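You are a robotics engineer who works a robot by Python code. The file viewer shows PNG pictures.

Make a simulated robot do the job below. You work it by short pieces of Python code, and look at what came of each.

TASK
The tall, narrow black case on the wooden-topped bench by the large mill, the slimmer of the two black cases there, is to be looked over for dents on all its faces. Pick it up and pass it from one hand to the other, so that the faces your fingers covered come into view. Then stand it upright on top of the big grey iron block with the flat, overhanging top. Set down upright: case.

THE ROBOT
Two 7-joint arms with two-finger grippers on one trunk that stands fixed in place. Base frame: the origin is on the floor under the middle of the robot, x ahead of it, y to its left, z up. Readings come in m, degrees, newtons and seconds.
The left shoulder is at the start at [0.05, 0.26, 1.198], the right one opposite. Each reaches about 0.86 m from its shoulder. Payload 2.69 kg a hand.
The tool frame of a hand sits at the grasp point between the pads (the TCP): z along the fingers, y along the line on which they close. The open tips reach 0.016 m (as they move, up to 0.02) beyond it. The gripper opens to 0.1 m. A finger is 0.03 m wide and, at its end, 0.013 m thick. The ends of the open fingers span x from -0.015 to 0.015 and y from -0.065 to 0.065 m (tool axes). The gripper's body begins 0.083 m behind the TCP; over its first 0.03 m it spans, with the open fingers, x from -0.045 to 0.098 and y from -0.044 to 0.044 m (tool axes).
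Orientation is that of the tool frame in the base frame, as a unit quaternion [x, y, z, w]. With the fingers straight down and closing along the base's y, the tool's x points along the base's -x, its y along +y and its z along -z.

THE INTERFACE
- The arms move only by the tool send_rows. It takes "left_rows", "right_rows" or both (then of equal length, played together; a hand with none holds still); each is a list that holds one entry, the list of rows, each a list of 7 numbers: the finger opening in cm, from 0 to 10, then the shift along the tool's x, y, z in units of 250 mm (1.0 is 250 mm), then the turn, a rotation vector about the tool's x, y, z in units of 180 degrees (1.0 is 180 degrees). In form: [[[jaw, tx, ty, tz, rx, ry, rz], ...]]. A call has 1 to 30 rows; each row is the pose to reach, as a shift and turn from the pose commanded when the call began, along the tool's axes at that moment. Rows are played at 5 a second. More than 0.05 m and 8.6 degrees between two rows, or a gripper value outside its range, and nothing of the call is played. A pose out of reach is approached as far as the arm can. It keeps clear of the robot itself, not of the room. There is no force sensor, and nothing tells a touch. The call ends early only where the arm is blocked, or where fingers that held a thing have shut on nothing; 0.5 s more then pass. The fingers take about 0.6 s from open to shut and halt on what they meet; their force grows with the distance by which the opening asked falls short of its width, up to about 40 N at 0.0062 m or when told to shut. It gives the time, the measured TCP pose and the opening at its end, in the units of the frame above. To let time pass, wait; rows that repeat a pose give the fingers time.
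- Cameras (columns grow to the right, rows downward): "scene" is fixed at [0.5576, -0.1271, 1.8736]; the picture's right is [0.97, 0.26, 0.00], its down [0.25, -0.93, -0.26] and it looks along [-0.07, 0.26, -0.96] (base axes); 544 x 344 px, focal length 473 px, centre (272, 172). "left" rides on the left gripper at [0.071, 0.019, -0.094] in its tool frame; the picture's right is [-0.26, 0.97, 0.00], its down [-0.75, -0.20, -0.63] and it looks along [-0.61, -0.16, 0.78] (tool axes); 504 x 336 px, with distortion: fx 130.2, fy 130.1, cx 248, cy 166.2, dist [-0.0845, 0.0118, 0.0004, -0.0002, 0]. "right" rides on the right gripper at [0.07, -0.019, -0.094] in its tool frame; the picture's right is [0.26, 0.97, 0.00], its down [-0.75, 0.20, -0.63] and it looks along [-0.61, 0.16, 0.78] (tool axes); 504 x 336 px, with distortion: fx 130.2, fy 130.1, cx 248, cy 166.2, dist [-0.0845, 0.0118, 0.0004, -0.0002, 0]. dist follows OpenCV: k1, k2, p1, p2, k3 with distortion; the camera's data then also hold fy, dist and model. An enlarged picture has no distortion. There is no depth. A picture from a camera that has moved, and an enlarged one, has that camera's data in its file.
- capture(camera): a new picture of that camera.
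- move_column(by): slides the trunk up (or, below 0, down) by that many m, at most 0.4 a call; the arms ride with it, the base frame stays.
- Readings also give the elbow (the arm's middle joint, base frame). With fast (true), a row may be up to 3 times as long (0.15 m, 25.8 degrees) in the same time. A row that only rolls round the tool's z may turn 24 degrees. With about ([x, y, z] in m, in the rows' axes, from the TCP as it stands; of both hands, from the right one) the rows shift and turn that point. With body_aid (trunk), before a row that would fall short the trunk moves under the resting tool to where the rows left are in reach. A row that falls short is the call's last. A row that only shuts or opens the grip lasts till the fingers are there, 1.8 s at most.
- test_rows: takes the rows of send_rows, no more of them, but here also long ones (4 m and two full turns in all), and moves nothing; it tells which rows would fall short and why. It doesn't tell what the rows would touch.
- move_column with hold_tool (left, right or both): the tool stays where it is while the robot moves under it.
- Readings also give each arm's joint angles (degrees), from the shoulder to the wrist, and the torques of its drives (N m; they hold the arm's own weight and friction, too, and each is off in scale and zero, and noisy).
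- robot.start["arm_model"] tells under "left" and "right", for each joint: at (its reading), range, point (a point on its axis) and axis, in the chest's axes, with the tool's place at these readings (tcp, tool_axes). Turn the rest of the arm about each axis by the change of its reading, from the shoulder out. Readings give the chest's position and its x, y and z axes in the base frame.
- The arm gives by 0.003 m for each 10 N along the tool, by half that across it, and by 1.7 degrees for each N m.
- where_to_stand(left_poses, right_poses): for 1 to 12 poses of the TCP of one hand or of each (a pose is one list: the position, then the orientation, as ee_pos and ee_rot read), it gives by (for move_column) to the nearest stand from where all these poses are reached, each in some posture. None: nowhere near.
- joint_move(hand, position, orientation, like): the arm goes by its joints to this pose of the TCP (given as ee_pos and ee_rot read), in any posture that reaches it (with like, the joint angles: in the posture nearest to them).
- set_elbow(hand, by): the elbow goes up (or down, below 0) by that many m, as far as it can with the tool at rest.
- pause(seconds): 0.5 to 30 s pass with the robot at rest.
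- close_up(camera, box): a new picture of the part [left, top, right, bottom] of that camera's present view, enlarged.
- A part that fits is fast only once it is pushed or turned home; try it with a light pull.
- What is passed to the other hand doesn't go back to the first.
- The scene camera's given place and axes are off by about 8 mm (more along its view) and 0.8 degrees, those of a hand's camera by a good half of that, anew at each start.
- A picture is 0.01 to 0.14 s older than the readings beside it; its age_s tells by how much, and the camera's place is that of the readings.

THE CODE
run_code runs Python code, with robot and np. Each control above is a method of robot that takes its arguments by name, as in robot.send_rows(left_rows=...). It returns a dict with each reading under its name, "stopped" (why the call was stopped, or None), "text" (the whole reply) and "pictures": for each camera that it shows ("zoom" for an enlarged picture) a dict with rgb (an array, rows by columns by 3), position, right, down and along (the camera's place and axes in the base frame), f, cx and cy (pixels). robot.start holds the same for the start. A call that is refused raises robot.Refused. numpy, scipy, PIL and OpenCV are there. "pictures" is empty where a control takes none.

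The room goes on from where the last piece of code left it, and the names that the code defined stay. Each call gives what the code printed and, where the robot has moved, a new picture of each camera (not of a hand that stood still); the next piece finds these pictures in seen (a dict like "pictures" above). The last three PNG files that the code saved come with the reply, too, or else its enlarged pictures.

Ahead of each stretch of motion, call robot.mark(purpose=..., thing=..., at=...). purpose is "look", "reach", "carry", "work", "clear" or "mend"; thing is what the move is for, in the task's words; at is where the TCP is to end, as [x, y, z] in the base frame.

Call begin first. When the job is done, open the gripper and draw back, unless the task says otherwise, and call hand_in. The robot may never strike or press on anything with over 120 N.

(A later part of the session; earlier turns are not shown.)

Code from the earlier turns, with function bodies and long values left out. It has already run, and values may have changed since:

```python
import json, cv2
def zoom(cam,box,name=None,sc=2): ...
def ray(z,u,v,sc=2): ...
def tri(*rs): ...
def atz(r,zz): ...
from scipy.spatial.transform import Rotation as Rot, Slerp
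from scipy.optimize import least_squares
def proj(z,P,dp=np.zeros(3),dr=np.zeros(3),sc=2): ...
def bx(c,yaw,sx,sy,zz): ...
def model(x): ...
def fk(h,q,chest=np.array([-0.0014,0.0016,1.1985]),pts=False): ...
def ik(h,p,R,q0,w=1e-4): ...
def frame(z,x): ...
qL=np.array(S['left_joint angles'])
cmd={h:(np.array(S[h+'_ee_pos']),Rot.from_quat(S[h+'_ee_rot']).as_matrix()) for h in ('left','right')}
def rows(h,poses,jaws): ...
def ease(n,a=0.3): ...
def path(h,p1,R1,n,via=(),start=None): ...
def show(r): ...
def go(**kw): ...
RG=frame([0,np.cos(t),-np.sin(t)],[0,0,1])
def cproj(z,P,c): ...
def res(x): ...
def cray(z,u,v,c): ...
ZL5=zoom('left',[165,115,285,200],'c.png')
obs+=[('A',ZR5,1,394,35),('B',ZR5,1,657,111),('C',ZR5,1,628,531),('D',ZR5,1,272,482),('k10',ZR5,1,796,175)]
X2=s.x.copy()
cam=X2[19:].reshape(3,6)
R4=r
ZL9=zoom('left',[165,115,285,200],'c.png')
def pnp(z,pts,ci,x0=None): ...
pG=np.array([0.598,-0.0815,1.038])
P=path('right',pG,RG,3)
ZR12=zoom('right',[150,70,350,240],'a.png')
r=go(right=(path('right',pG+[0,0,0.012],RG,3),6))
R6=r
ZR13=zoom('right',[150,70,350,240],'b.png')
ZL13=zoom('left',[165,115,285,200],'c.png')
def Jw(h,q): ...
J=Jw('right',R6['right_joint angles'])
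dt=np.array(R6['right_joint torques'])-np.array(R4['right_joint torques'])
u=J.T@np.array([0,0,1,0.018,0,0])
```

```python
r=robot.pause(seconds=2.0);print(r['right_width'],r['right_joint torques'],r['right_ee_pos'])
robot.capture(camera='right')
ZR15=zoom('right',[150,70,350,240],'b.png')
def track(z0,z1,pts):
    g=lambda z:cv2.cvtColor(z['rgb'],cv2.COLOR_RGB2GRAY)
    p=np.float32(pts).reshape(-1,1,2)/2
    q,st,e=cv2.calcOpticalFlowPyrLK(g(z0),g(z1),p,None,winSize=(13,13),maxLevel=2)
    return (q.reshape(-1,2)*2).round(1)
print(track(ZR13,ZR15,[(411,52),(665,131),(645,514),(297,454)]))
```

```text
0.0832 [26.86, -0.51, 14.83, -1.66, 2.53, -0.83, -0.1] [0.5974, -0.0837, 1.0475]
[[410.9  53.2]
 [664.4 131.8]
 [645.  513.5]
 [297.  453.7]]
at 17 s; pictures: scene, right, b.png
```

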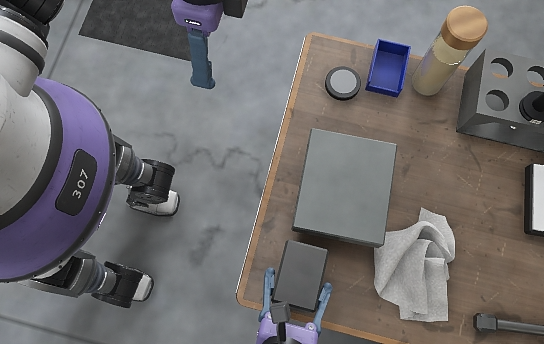

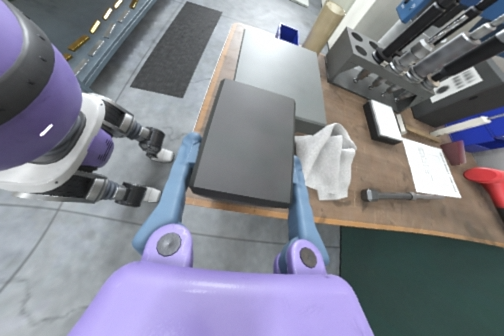

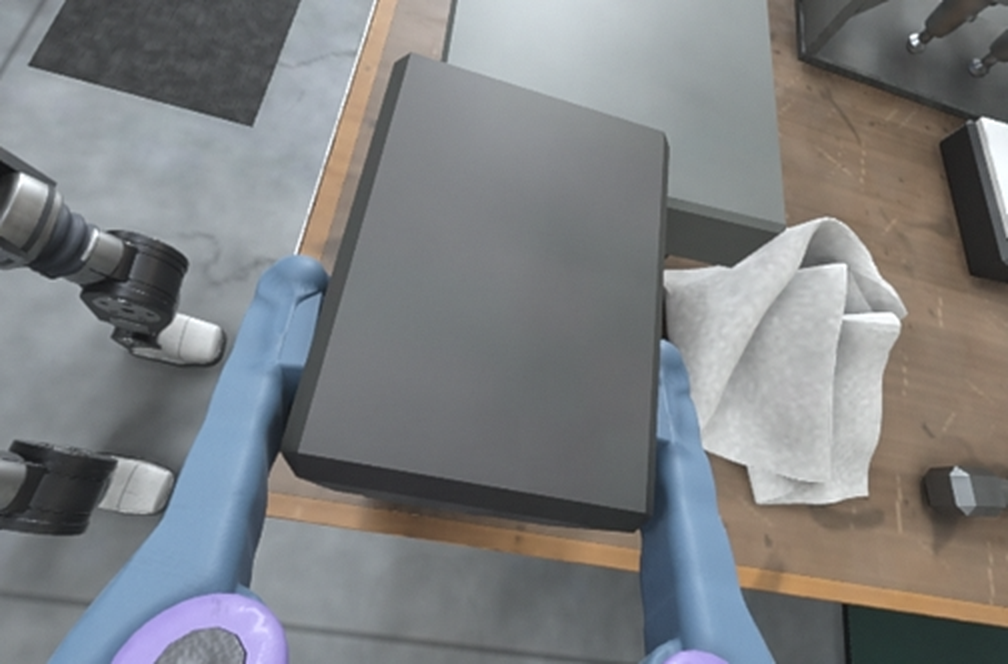

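```python
t=np.radians(5);LG=frame([0,-np.cos(t),-np.sin(t)],[0,0,1])
pH=np.array([0.618,0.075,1.215])
PR=path('right',pH,RG,22,via=[[0.598,-0.083,1.22],[0.600,-0.07,1.225]])
pLpre=np.array([0.617,0.195,1.162])
PL=path('left',pLpre,LG,22,via=[[0.60,0.27,1.19]])
for (p,_),(pl,Rl) in zip(PR,PL):
    print(p.round(3),'front y %.3f bottom %.3f'%(p[1]+0.071,p[2]-0.157),pl.round(3))
pLg=np.array([0.617,0.10,1.154])
print(robot.test_rows(right_rows=rows('right',PR+[PR[-1],(pH-0.1*RG[:,2],RG),(pH-0.1*RG[:,2],RG)],6),left_rows=rows('left',PL+[(pLg,LG),(pLg,LG),(np.array([0.642,0.13,1.099]),LG)],10))['text'])
q=qL
for p,R in PL[1::3]+[(pLg,LG),(np.array([0.642,0.13,1.099]),LG),(np.array([0.642,0.23,1.11]),LG)]:
    q,e=ik('left',p,R,q);pts=fk('left',q,pts=True)[2];print(p.round(3),q.round(),round(e,4),pts[3].round(2),pts[5].round(2))
```

```text
[ 0.598 -0.082  1.051] front y -0.011 bottom 0.894 [0.41  0.177 1.325]
[ 0.598 -0.082  1.056] front y -0.011 bottom 0.899 [0.413 0.178 1.322]
[ 0.598 -0.082  1.063] front y -0.011 bottom 0.906 [0.418 0.181 1.319]
[ 0.598 -0.082  1.073] front y -0.011 bottom 0.916 [0.426 0.184 1.313]
[ 0.598 -0.082  1.086] front y -0.011 bottom 0.929 [0.435 0.189 1.306]
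[ 0.598 -0.081  1.102] front y -0.010 bottom 0.945 [0.447 0.194 1.298]
[ 0.598 -0.081  1.12 ] front y -0.010 bottom 0.963 [0.461 0.2   1.288]
[ 0.598 -0.079  1.139] front y -0.008 bottom 0.982 [0.475 0.206 1.278]
[ 0.599 -0.077  1.158] front y -0.006 bottom 1.001 [0.49  0.211 1.267]
[ 0.599 -0.072  1.177] front y -0.001 bottom 1.020 [0.504 0.216 1.257]
[ 0.601 -0.063  1.194] front y 0.008 bottom 1.037 [0.519 0.22  1.246]
[ 0.602 -0.05   1.207] front y 0.021 bottom 1.050 [0.533 0.224 1.235]
[ 0.605 -0.032  1.214] front y 0.039 bottom 1.057 [0.548 0.227 1.224]
[ 0.607 -0.014  1.217] front y 0.057 bottom 1.060 [0.562 0.228 1.212]
[0.609 0.005 1.218] front y 0.076 bottom 1.061 [0.577 0.228 1.201]
[0.612 0.024 1.218] front y 0.095 bottom 1.061 [0.59  0.225 1.189]
[0.614 0.039 1.217] front y 0.110 bottom 1.060 [0.601 0.22  1.18 ]
[0.615 0.052 1.216] front y 0.123 bottom 1.059 [0.609 0.213 1.172]
[0.616 0.062 1.216] front y 0.133 bottom 1.059 [0.613 0.206 1.167]
[0.617 0.069 1.215] front y 0.140 bottom 1.058 [0.616 0.2   1.164]
[0.618 0.074 1.215] front y 0.145 bottom 1.058 [0.617 0.196 1.162]
[0.618 0.075 1.215] front y 0.146 bottom 1.058 [0.617 0.195 1.162]
every row is in reach
[0.413 0.178 1.322] [ 129.   34.  -86.   87.  -54.  115. -116.] 0.0 [0.27 0.43 1.38] [0.42 0.18 1.53]
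[0.435 0.189 1.306] [ 125.   36.  -87.   82.  -51.  113. -113.] 0.0 [0.28 0.44 1.36] [0.46 0.22 1.51]
[0.475 0.206 1.278] [ 118.   38.  -88.   73.  -44.  109. -109.] 0.0 [0.29 0.45 1.32] [0.53 0.29 1.46]
[0.519 0.22  1.246] [ 109.   40.  -89.   63.  -36.  104. -104.] 0.0 [0.3  0.46 1.28] [0.58 0.35 1.39]
[0.562 0.228 1.212] [100.  41. -88.  55. -26.  98. -98.] 0.0 [0.31 0.46 1.24] [0.62 0.4  1.31]
[0.601 0.22  1.18 ] [ 91.  41. -86.  53. -16.  87. -92.] 0.0 [0.31 0.46 1.2 ] [0.63 0.42 1.23]
[0.616 0.2   1.164] [ 86.  42. -84.  58. -11.  76. -89.] 0.0 [0.31 0.47 1.18] [0.62 0.4  1.19]
[0.617 0.1   1.154] [ 85.  36. -85.  65. -11.  62. -87.] 0.0 [0.33 0.44 1.17] [0.62 0.3  1.17]
[0.642 0.13  1.099] [ 80.  32. -85.  51. -10.  71. -94.] 0.0 [0.33 0.42 1.15] [0.64 0.33 1.12]
[0.642 0.23  1.11 ] [ 81.  36. -84.  41. -10.  85. -95.] 0.0 [0.32 0.44 1.16] [0.64 0.43 1.13]
at 17 s; pictures: scene
```

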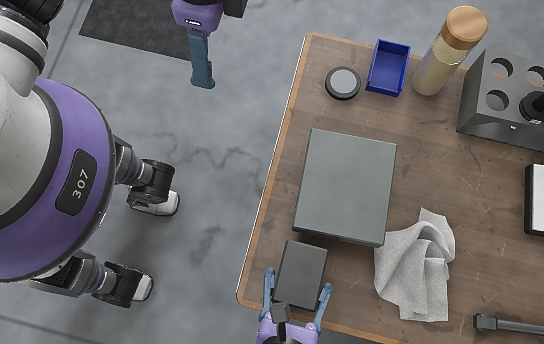

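```python
robot.mark(purpose='carry',thing='tall, narrow black case',at=pH.tolist())
r=go(right=(PR,6),left=(PL,10))
R7=r
ZR16=zoom('right',[150,70,350,240],'a.png')
ZL16=zoom('left',[140,10,370,200],'b.png')
ZS16=zoom('scene',[240,20,440,260],'c.png')
print(track(ZR13,ZR16,[(411,52),(665,131),(645,514),(297,454)]))
```

```text
stopped None
t 22.4
left_ee_pos [0.618, 0.1969, 1.162]
left_ee_rot [0.522, -0.521, 0.477, 0.479]
left_width 0.1002
left_joint angles [91.1, 43.3, -95.6, 59.9, -1.0, 73.2, -92.4]
left_joint torques [17.62, -0.73, 7.06, -0.95, 0.96, -0.07, 0.02]
left_elbow [0.3058, 0.4704, 1.2022]
right_ee_pos [0.6181, 0.0734, 1.2132]
right_ee_rot [0.627, 0.627, 0.326, -0.329]
right_width 0.0832
right_joint angles [109.0, 8.3, -103.3, 50.5, -23.3, 60.5, -60.2]
right_joint torques [28.7, 2.74, 12.45, -4.87, 2.39, -1.71, -0.11]
right_elbow [0.363, -0.2897, 1.3003]
left joints allow a turn about the tool's z of [90.0, -280.0]
right joints allow a turn about the tool's z of [250.0, -120.0]
trunk travel left (down, up) [-0.256, 0.066]
chest position [0.0009, 0.0005, 1.1983]
chest axes [[1.0, 0.0, -0.0013], [0.0, 1.0, -0.0002], [0.0013, 0.0002, 1.0]]
[[481.  -60. ]
 [732.5 115.9]
 [646.  511.9]
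 [297.5 451.5]]
at 22 s; pictures: scene, right, left, a.png, b.png, c.png
```

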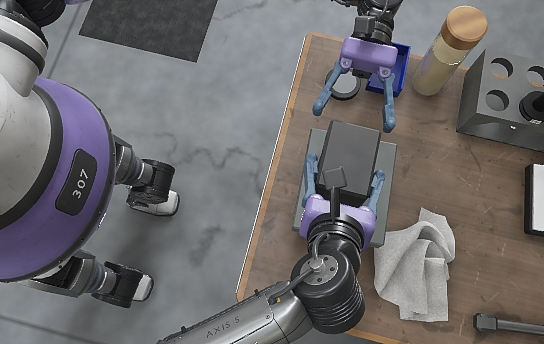

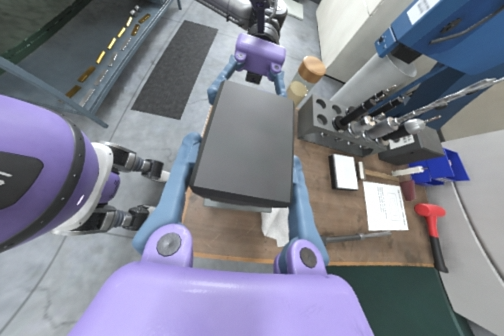

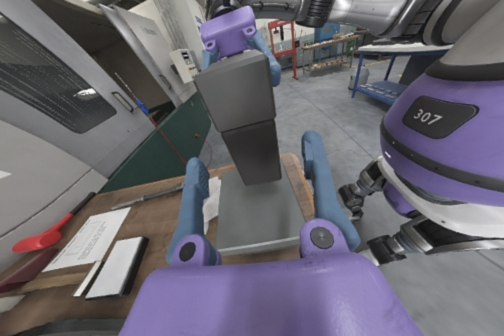

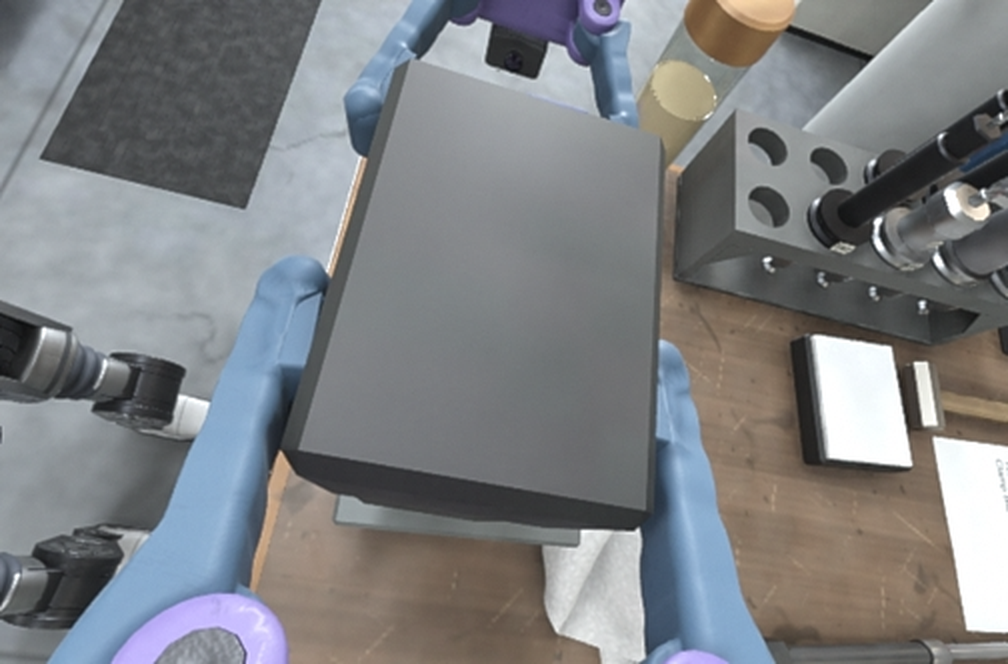

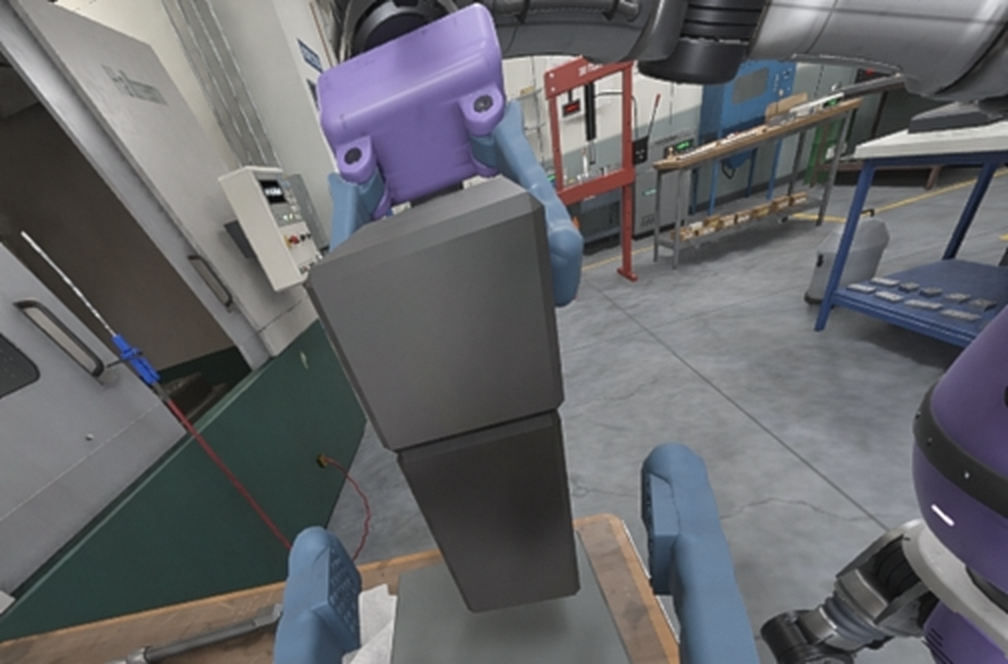

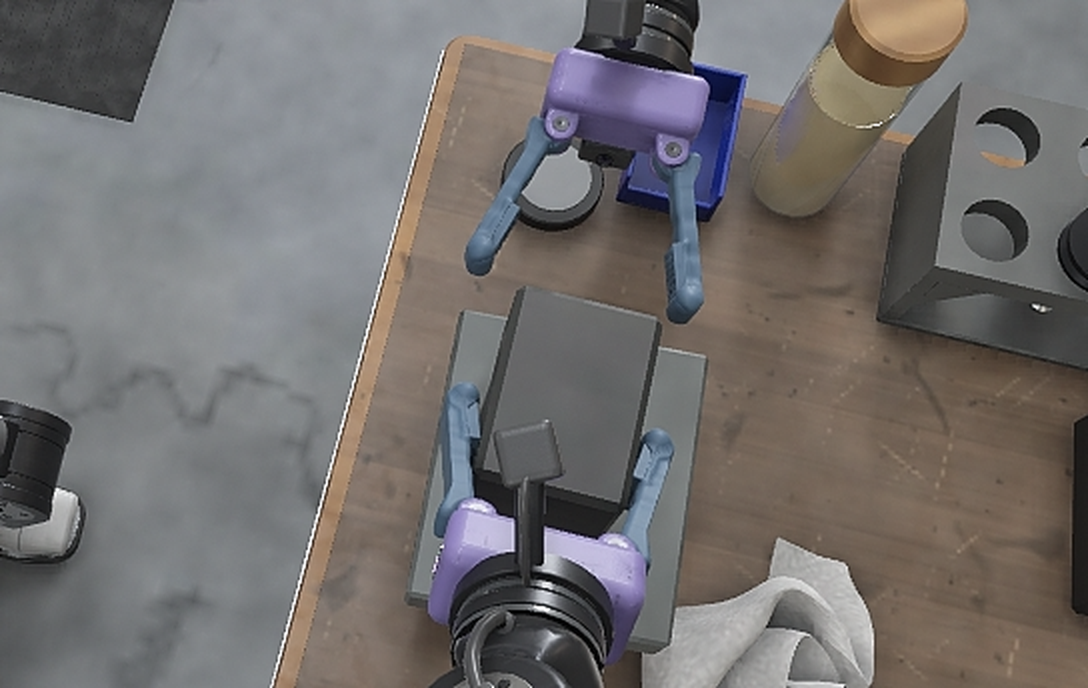

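```python
x00=[0.618,0.09,1.24,0,0,0]
a=pnp(ZR16,dict(A=(413,59),B=(661,136),C=(646,511.5),D=(297.5,451.5)),1,x00);print(a)
Rc=Rot.from_rotvec(np.radians(a[1])).as_matrix();pc=a[0]
H=X2[5]-X2[6]
for nm,L in dict(A=[-.0328,.0479,0],B=[.0328,.0479,0],D=[-.0328,-.0479,0],Ab=[-.0327,.0472,-H],Bb=[.0327,.0472,-H]).items():
    print(nm,(pc+Rc@L).round(4),cproj(ZL16,pc+Rc@L,cam[2]).round())
print(pnp(ZL16,dict(A=(527,192),B=(313,266),D=(499,175),Ab=(576,594),Bb=(472,612)),2,x00))
def onface(z,u,v,ci,yy):
    o,d=cray(z,u,v,cam[ci]);o=Rc.T@(o-pc);d=Rc.T@d;return (o+d*(yy-o[1])/d[1]).round(4)
for p in [(563,400),(386,448),(560,420),(398,460),(580,588),(468,608)]:print(p,onface(ZL16,*p,2,0.048))
p,e=tri(cray(ZR16,511,72,cam[1]),cray(ZS16,602,164,cam[0]))
pm=np.array(R7['left_ee_pos']);Rm=Rot.from_quat(R7['left_ee_rot']).as_matrix();print('under-module',Rm.T@(p-pm),e)
p,e=tri(cray(ZR16,601,10,cam[1]),cray(ZS16,673,149,cam[0]));print('hinge',Rm.T@(p-pm),e)
p,e=tri(cray(ZR16,362,103,cam[1]),cray(ZS16,483,249,cam[0]));print('tip',Rm.T@(p-pm),e)
```

```text
(array([0.6153, 0.094 , 1.2421]), array([-2.43, -0.24, -0.39]), np.float64(0.9))
A [0.5828 0.1421 1.2399] [523. 181.]
B [0.6484 0.1416 1.2402] [303. 259.]
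D [0.5822 0.0464 1.244 ] [499. 167.]
Ab [0.5837 0.1336 1.0568] [574. 590.]
Bb [0.6491 0.1332 1.0571] [469. 609.]
(array([0.6148, 0.0933, 1.2395]), array([-2.12, -0.27,  0.52]), np.float64(1.8))
(563, 400) [-0.0375  0.048  -0.0632]
(386, 448) [ 0.0352  0.048  -0.0645]
(560, 420) [-0.0355  0.048  -0.0711]
(398, 460) [ 0.0327  0.048  -0.0711]
(580, 588) [-0.0362  0.048  -0.1811]
(468, 608) [ 0.0327  0.048  -0.1815]
under-module [-0.0398448   0.00337184 -0.07923498] [0.0002, 0.0002]
hinge [ 0.01270501 -0.02847908 -0.07400841] [0.0001, 0.0001]
tip [0.01545558 0.06073448 0.01014832] [0.0007, 0.0007]
at 22 s; pictures: none, as the robot has not moved
```

```python
pLg=np.array([0.615,0.0975,1.152])
robot.mark(purpose='reach',thing='tall, narrow black case',at=pLg.tolist())
P=path('left',pLg,LG,6)
r=go(left=(P+[P[-1]],[10]*6+[6]))
R8=r
robot.capture(camera='right')
ZR17=zoom('right',[150,70,350,240],'a.png')
ZL17=zoom('left',[130,80,380,260],'b.png')
ZS17=zoom('scene',[290,80,410,190],'c.png')
```

```text
stopped None
t 24.6
left_ee_pos [0.6167, 0.0978, 1.1496]
left_ee_rot [0.523, -0.52, 0.476, 0.479]
left_width 0.0768
left_joint angles [90.2, 36.6, -95.9, 66.1, -0.4, 60.3, -92.8]
left_joint torques [18.25, -0.97, 7.63, 0.24, 0.98, 0.49, -0.08]
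left_elbow [0.3263, 0.4402, 1.1957]
right_ee_pos [0.6158, 0.0748, 1.2136]
right_ee_rot [0.627, 0.626, 0.325, -0.33]
right_width 0.0832
right_joint angles [108.9, 8.3, -103.2, 50.6, -23.2, 60.6, -60.1]
right_joint torques [28.2, 3.02, 11.92, -5.3, 2.18, -2.19, -0.14]
right_elbow [0.363, -0.2897, 1.3003]
left joints allow a turn about the tool's z of [100.0, -290.0]
trunk travel left (down, up) [-0.256, 0.066]
chest position [0.001, 0.0004, 1.1988]
chest axes [[1.0, 0.0, -0.0014], [0.0, 1.0, -0.0002], [0.0014, 0.0002, 1.0]]
at 25 s; pictures: scene, left, a.png, b.png, c.png
```

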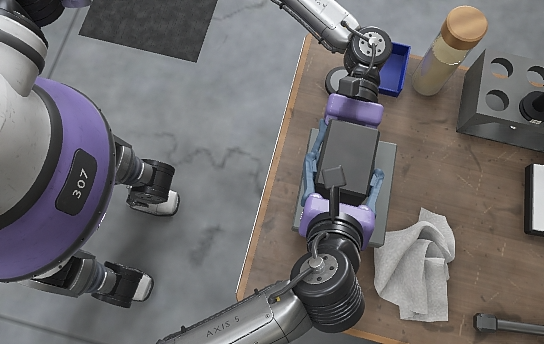

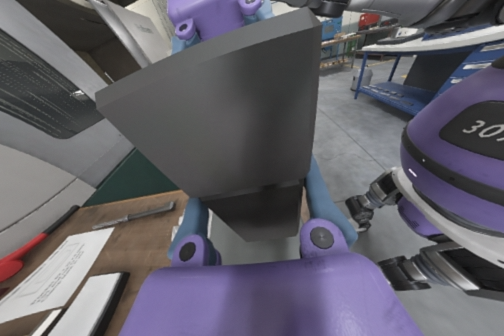

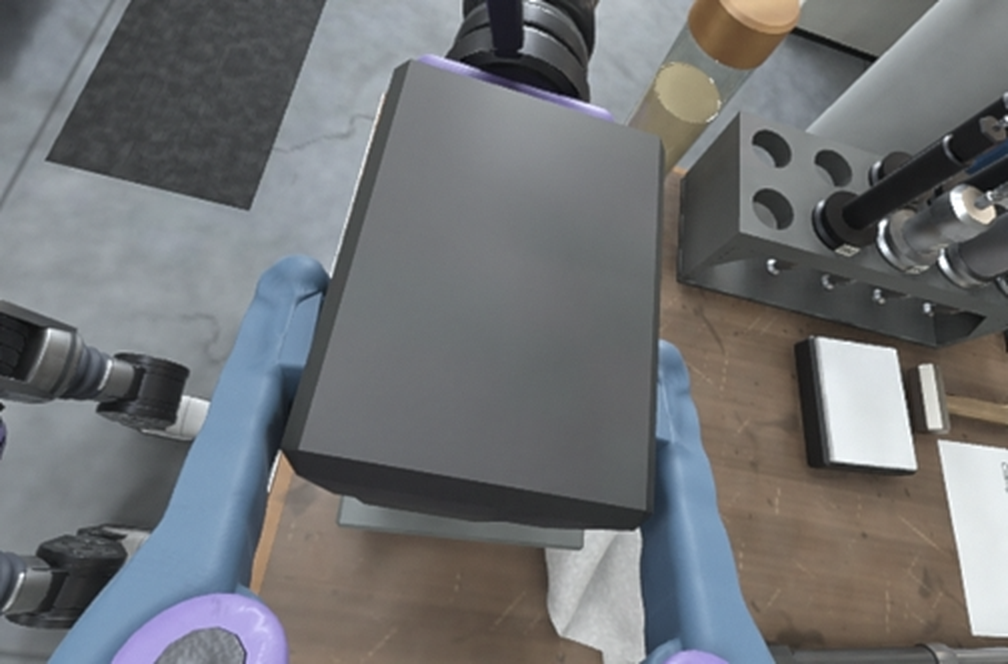

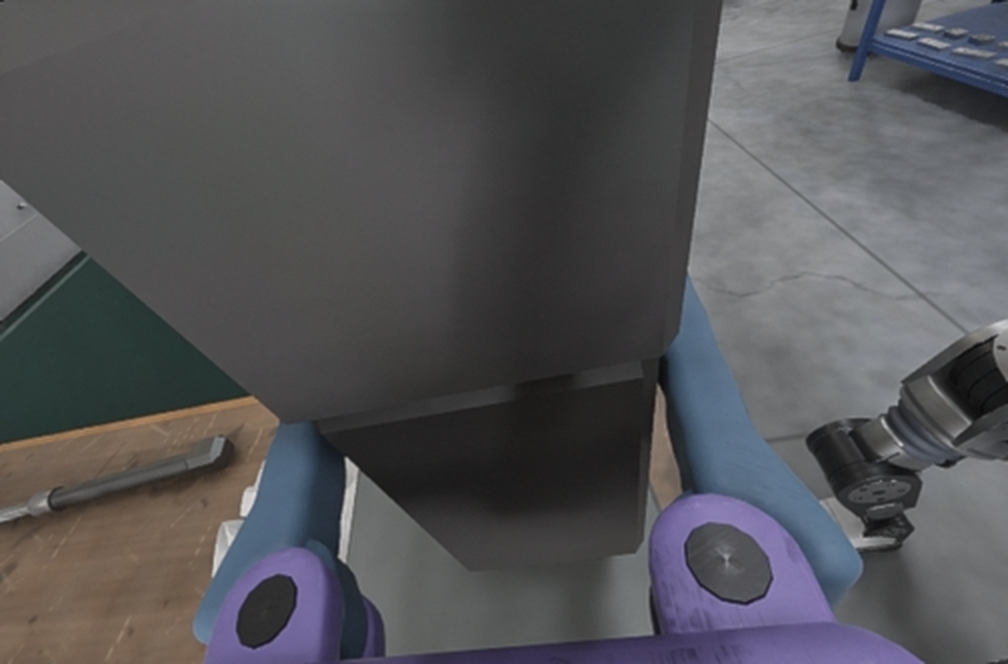

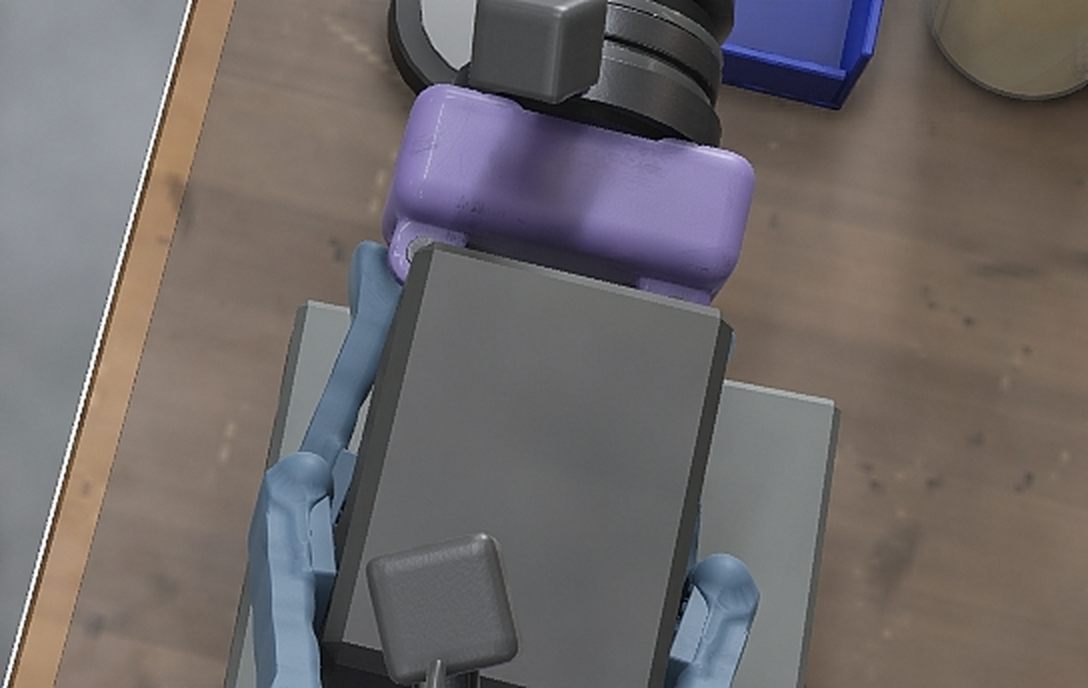

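```python
pRb=np.array([0.585,-0.075,1.30])
robot.mark(purpose='clear',thing='tall, narrow black case',at=pRb.tolist())
P=path('right',pRb,RG,7,via=[pH-0.13*RG[:,2]])
r=go(right=([cmd['right']]*2+P,[8.2,10]+[10]*7))
R9=r
robot.capture(camera='left')
ZR18=zoom('right',[190,60,320,190],'a.png')
ZL18=zoom('left',[130,80,380,260],'b.png')
ZS18=zoom('scene',[290,90,410,250],'c.png')
```

```text
stopped None
t 27.1
left_ee_pos [0.6146, 0.0976, 1.1491]
left_ee_rot [0.524, -0.522, 0.475, 0.478]
left_width 0.0768
left_joint angles [90.1, 36.6, -95.9, 66.3, -0.6, 60.3, -93.0]
left_joint torques [26.04, 0.33, 13.89, -0.53, 3.42, 0.08, 0.03]
left_elbow [0.3265, 0.4404, 1.1977]
right_ee_pos [0.584, -0.0746, 1.2999]
right_ee_rot [0.626, 0.628, 0.326, -0.328]
right_width 0.1
right_joint angles [119.4, 28.2, -104.0, 62.2, -20.9, 71.8, -59.6]
right_joint torques [18.21, -1.57, 7.07, -3.15, 0.67, -0.41, -0.11]
right_elbow [0.3142, -0.3973, 1.3405]
right joints allow a turn about the tool's z of [250.0, -120.0]
trunk travel left (down, up) [-0.256, 0.066]
chest position [0.0013, 0.0003, 1.1999]
chest axes [[1.0, 0.0, -0.0014], [0.0, 1.0, -0.0002], [0.0014, 0.0002, 1.0]]
at 27 s; pictures: scene, right, a.png, b.png, c.png
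```

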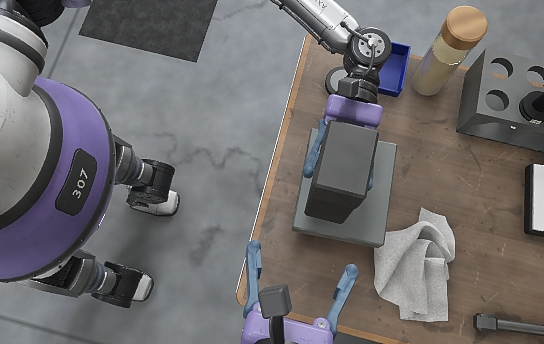

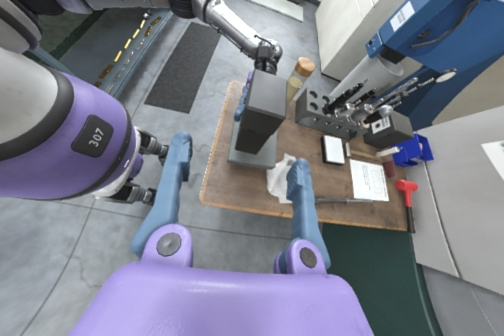

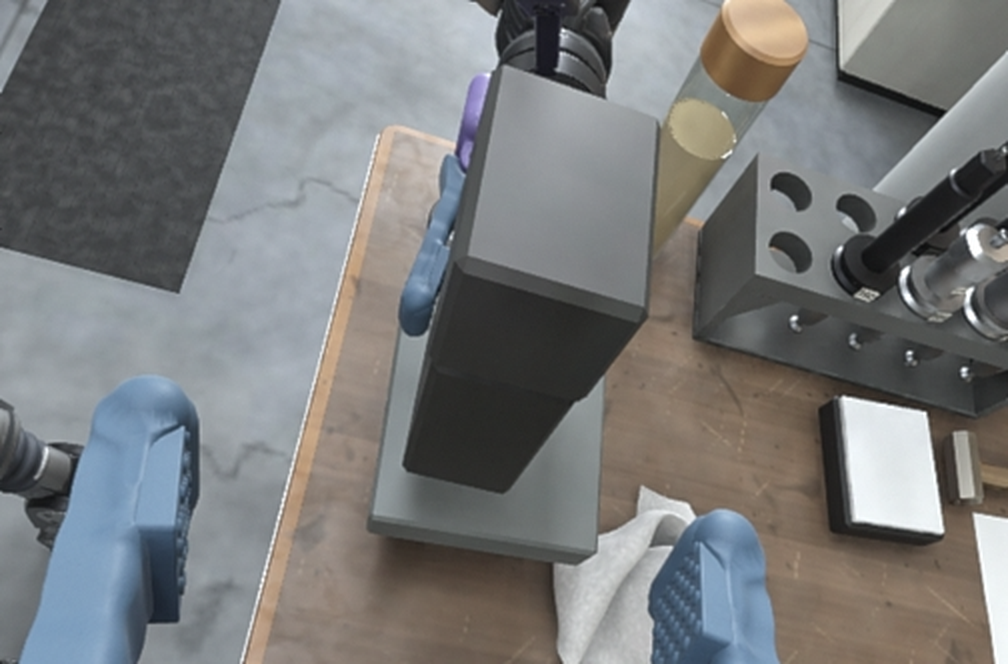

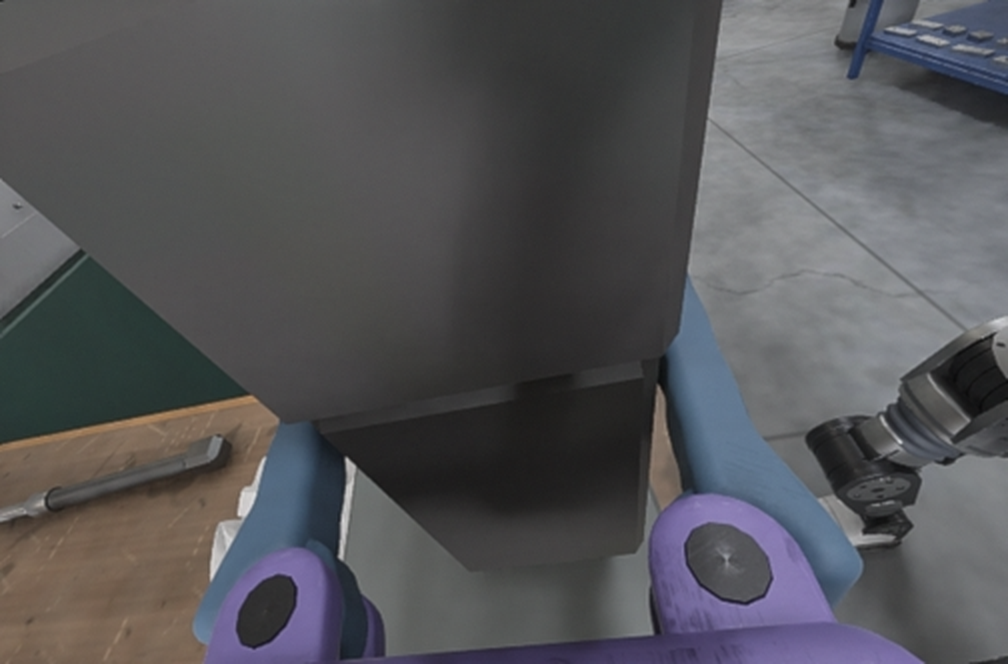

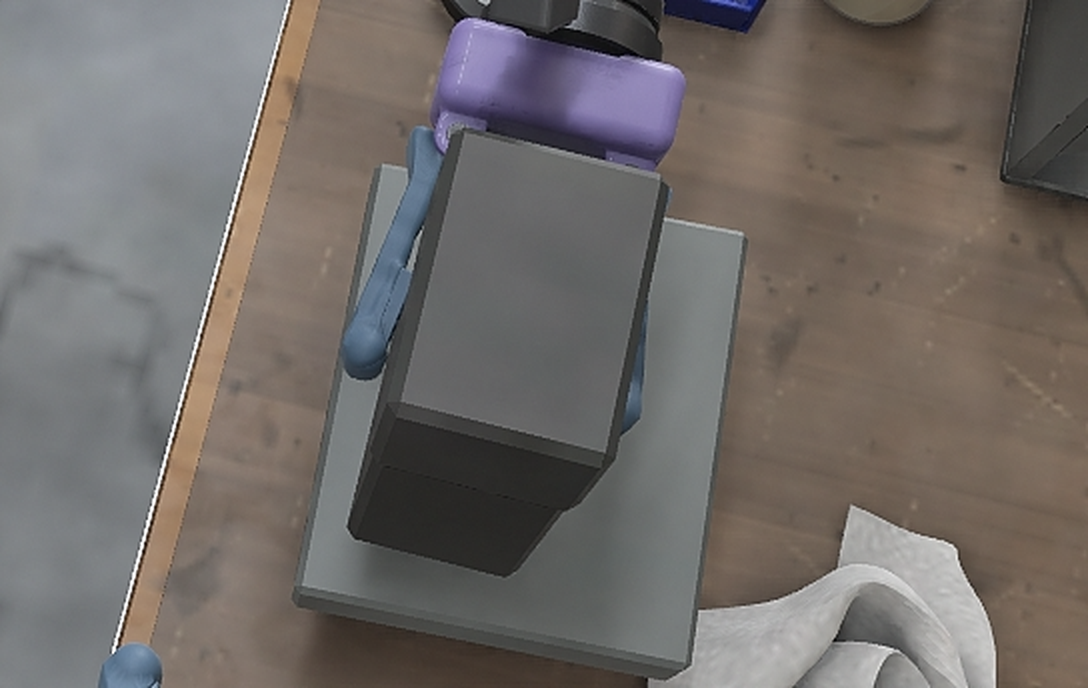

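```python
print(pnp(ZR18,dict(A=(503,64),B=(657,118),C=(644,307),D=(467,256),Db=(405,467),Cb=(505,491)),1,x00))
print(pnp(ZS18,dict(A=(465,131),B=(661,181),C=(605,455),D=(400,402),Db=(352,535),Cb=(511,574)),0,x00))
obs+=[('k00',ZR18,1,372,517),('k10',ZR18,1,594,551),('k00',ZS18,0,301,587),('k10',ZS18,0,685,661),('k11',ZS18,0,742,236),('k01',ZS18,0,382,168)]
s=least_squares(res,X2);print(s.x[:19].round(4));print(np.abs(s.fun).max(),s.cost)
print(np.sqrt(np.diag(np.linalg.inv(s.jac.T@s.jac)))[:19].round(4));X3=s.x.copy();cam=X3[19:].reshape(3,6);print(cam.round(4))
print('k00',tri(cray(ZR18,372,517,cam[1]),cray(ZS18,301,587,cam[0])),'k10',tri(cray(ZR18,594,551,cam[1]),cray(ZS18,685,661,cam[0])))
print('Db',tri(cray(ZR18,406,471,cam[1]),cray(ZS18,355,539,cam[0])),'Cb',tri(cray(ZR18,503,493,cam[1]),cray(ZS18,508,576,cam[0])))
```

```text
(array([0.614 , 0.0937, 1.2396]), array([-1.79,  0.07,  0.02]), np.float64(1.1))
(array([0.6126, 0.0931, 1.2413]), array([-2.17, -0.08, -0.22]), np.float64(1.2))
[ 0.5985 -0.0603 -0.0016  0.0328  0.0479  1.0657  0.8824  0.0327  0.0472
  0.6434  0.1245  0.0519  0.0814  0.097   1.0053  0.5042 -0.1215  0.5408
 -0.113 ]
1.4076722543485214 19.98652650196353
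[0.0014 0.0015 0.0038 0.0002 0.0002 0.0028 0.0031 0.0005 0.0005 0.0016
 0.0019 0.0036 0.0004 0.0005 0.0029 0.0016 0.0017 0.0016 0.0017]
[[-0.0014  0.0042  0.0141  0.0137  0.0125  0.0101]
 [ 0.0033 -0.0041 -0.0033 -0.005  -0.0043 -0.0016]
 [-0.0009 -0.0013 -0.004   0.003  -0.0006  0.0008]]
k00 (array([0.567 , 0.0248, 0.9948]), [0.0005, 0.0005]) k10 (array([0.7299, 0.0319, 1.0073]), [0.0006, 0.0006])
Db (array([0.582 , 0.0368, 1.063 ]), [0.0, 0.0]) Cb (array([0.6443, 0.0376, 1.0616]), [0.0002, 0.0002])
at 27 s; pictures: none, as the robot has not moved
```

```python
LP=Rot.from_euler('xz',[2.0,-0.0],degrees=True).as_matrix()@LG
pP=np.array([0.642,0.130,1.099])
robot.mark(purpose='carry',thing='tall, narrow black case',at=pP.tolist())
P=path('left',pP,LP,10,via=[[0.642,0.130,1.145]])
r=go(left=(P,6))
R10=r
robot.capture(camera='right')
ZR19=zoom('right',[210,60,320,180],'a.png')
ZL19=zoom('left',[130,80,380,260],'b.png')
ZS19=zoom('scene',[290,90,410,250],'c.png')
```

```text
stopped None
t 29.2
left_ee_pos [0.6418, 0.1288, 1.1015]
left_ee_rot [0.531, -0.529, 0.469, 0.467]
left_width 0.0768
left_joint angles [85.4, 32.9, -95.4, 52.9, -2.7, 69.0, -96.5]
left_joint torques [19.95, 0.97, 7.07, -0.43, 1.26, 0.52, 0.1]
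left_elbow [0.3376, 0.4229, 1.1718]
right_ee_pos [0.5835, -0.0759, 1.2999]
right_ee_rot [0.625, 0.629, 0.325, -0.329]
right_width 0.1
right_joint angles [119.4, 28.2, -104.0, 62.2, -20.9, 71.8, -59.6]
right_joint torques [18.16, -1.53, 6.97, -2.38, 0.63, -0.54, -0.03]
right_elbow [0.3142, -0.3973, 1.3405]
left joints allow a turn about the tool's z of [80.0, -280.0]
trunk travel left (down, up) [-0.256, 0.066]
chest position [0.0002, -0.0001, 1.1989]
chest axes [[1.0, 0.0, -0.0004], [0.0, 1.0, 0.0002], [0.0004, -0.0002, 1.0]]
at 29 s; pictures: scene, left, a.png, b.png, c.png
```

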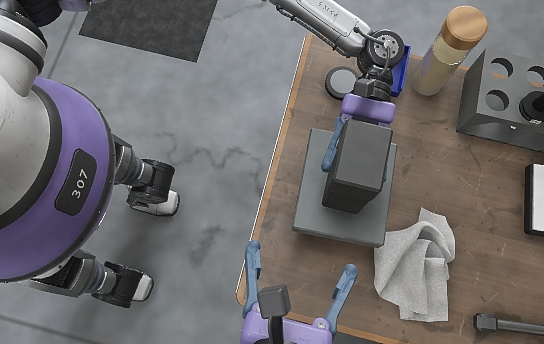

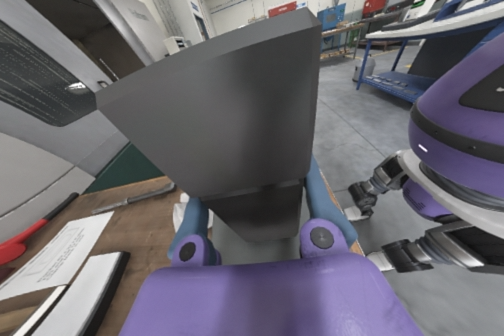

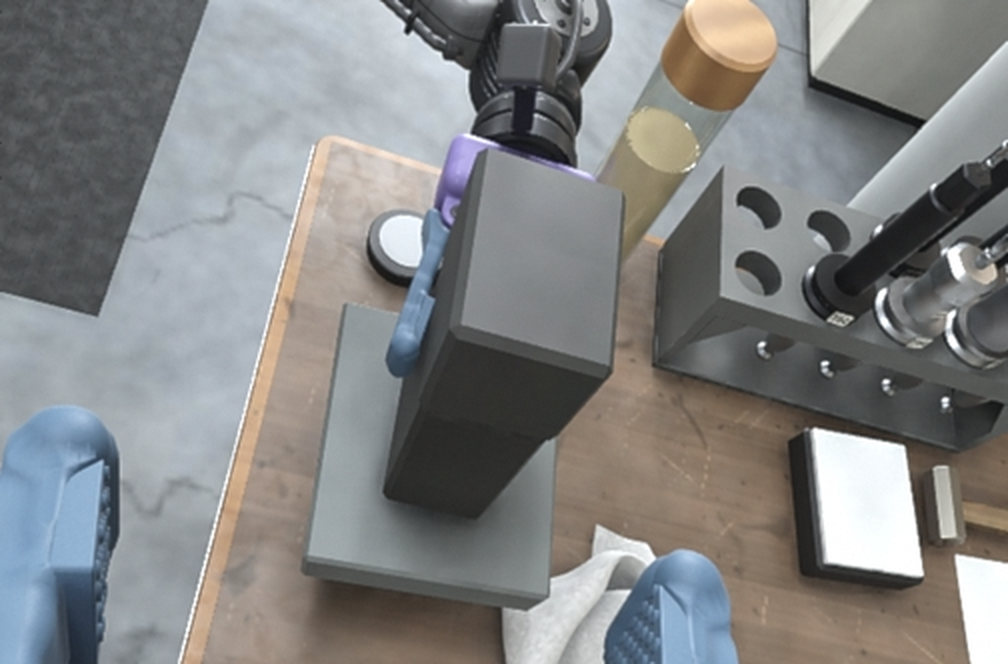

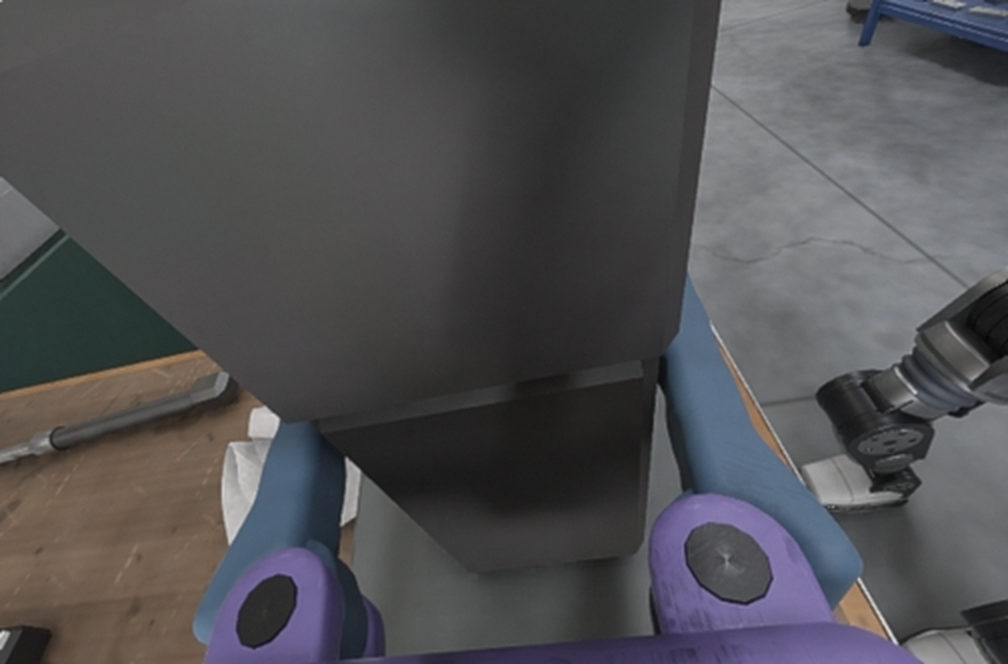

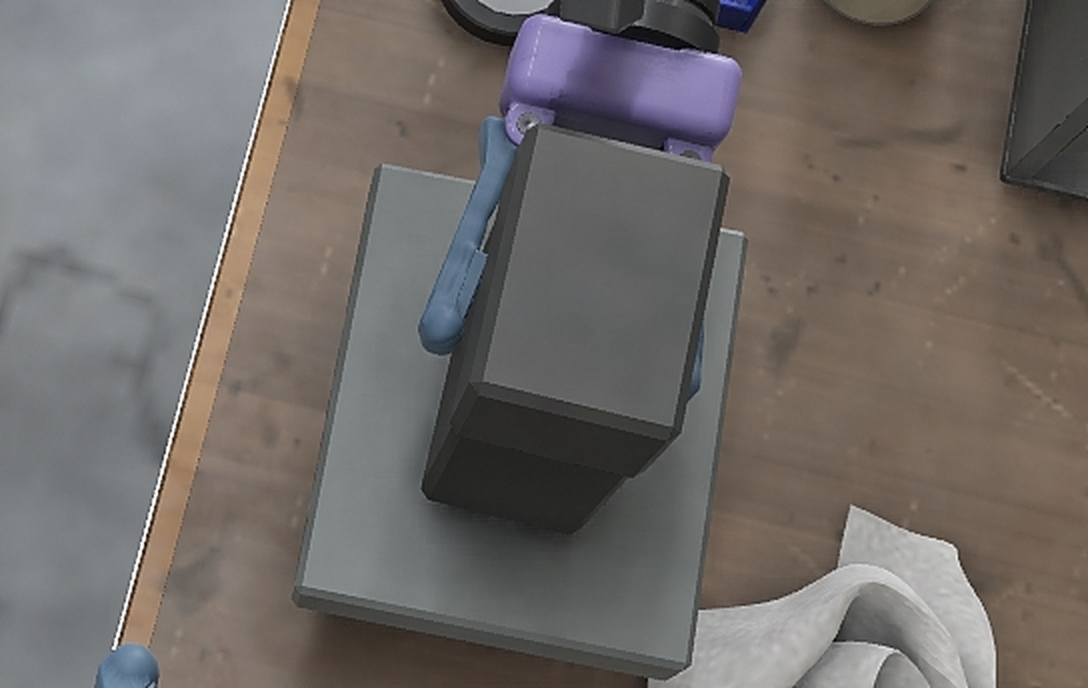

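```python
pLb=np.array([0.615,0.275,1.16])
P=path('left',pLb,LP,7,via=[pP-0.11*LP[:,2],pP-0.13*LP[:,2]])
print([p.round(3).tolist() for p,_ in P])
robot.mark(purpose='clear',thing='tall, narrow black case',at=pLb.tolist())
r=go(left=([cmd['left']]+P,10))
robot.capture(camera='right')
ZR20=zoom('right',[210,60,320,180],'a.png')
ZL20=zoom('left',[170,50,330,210],'b.png')
ZS20=zoom('scene',[230,0,544,344],'c.png')
```

```text
[[0.642, 0.138, 1.1], [0.642, 0.163, 1.103], [0.642, 0.198, 1.108], [0.639, 0.233, 1.116], [0.63, 0.261, 1.134], [0.619, 0.272, 1.153], [0.615, 0.275, 1.16]]
stopped None
t 32.2
left_ee_pos [0.6137, 0.2771, 1.1578]
left_ee_rot [0.531, -0.529, 0.468, 0.467]
left_width 0.0996
left_joint angles [90.4, 46.1, -94.6, 50.7, -4.0, 84.9, -92.5]
left_joint torques [16.77, -0.5, 6.51, -0.91, 1.03, -0.03, -0.04]
left_elbow [0.2927, 0.4849, 1.1981]
right_ee_pos [0.5831, -0.0756, 1.3001]
right_ee_rot [0.626, 0.628, 0.326, -0.328]
right_width 0.1
right_joint angles [119.3, 28.3, -104.0, 62.4, -21.0, 71.6, -59.6]
right_joint torques [19.12, -0.93, 6.97, -2.36, 0.8, -0.52, -0.15]
right_elbow [0.3128, -0.4012, 1.3441]
left joints allow a turn about the tool's z of [90.0, -280.0]
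trunk travel left (down, up) [-0.256, 0.066]
chest position [-0.0003, 0.0007, 1.2004]
chest axes [[1.0, 0.0, -0.0001], [0.0, 1.0, 0.0], [0.0001, 0.0, 1.0]]
at 32 s; pictures: scene, left, a.png, b.png, c.png
```

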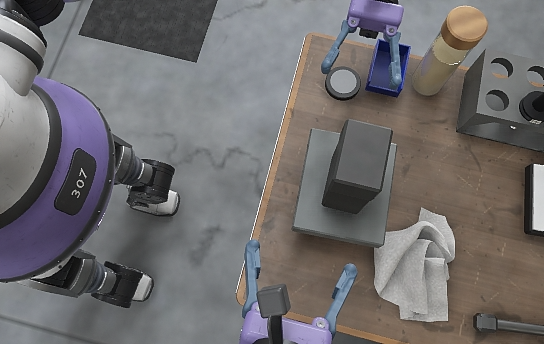

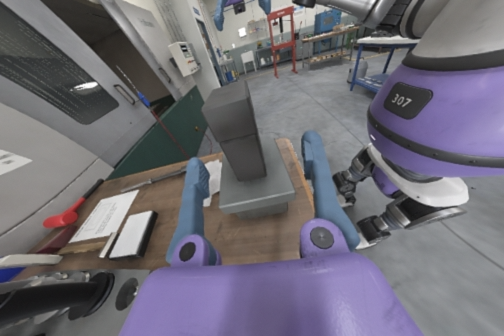

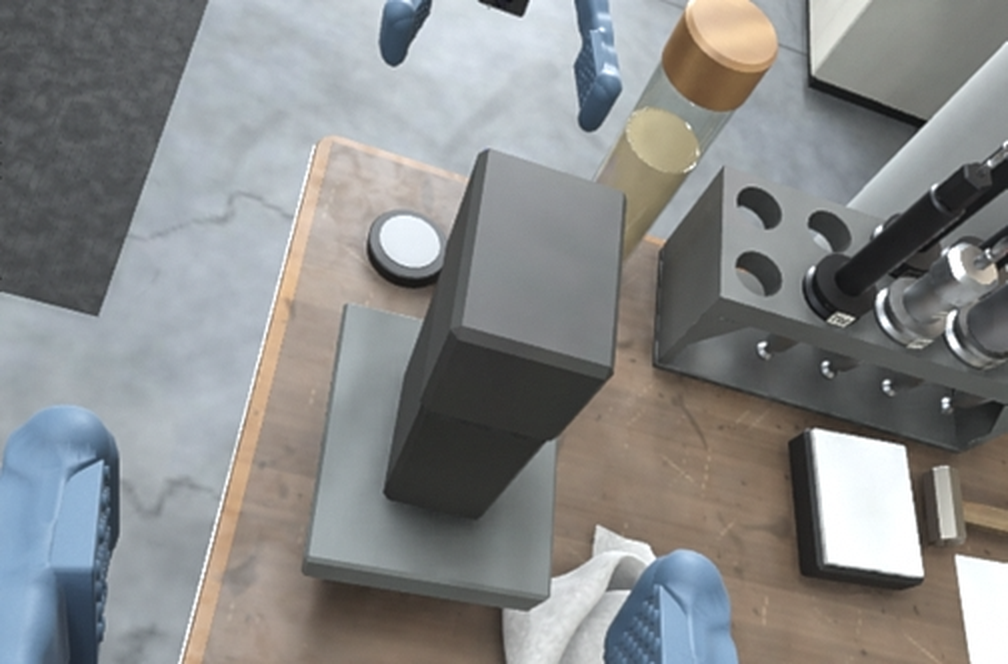

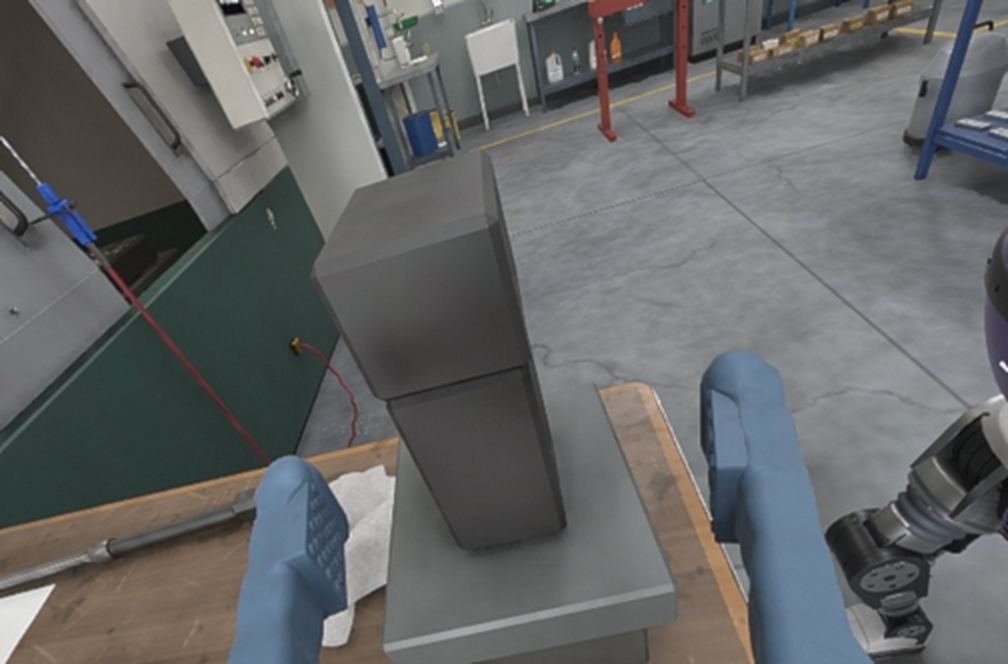

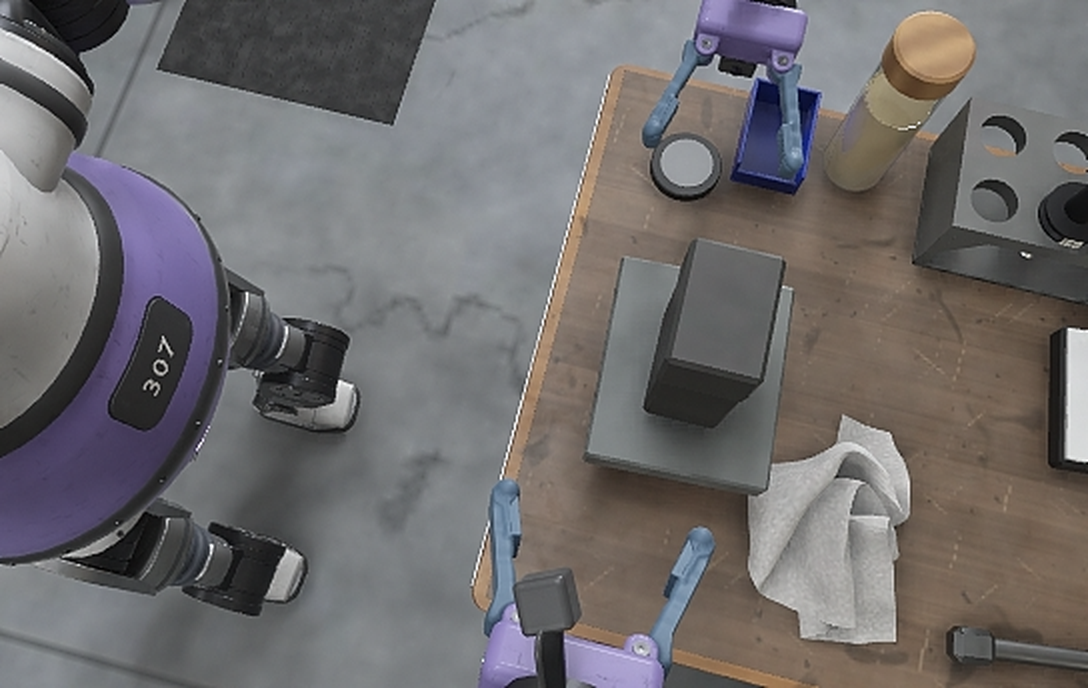

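Request:
hand_in()

```text
Handed in.
```

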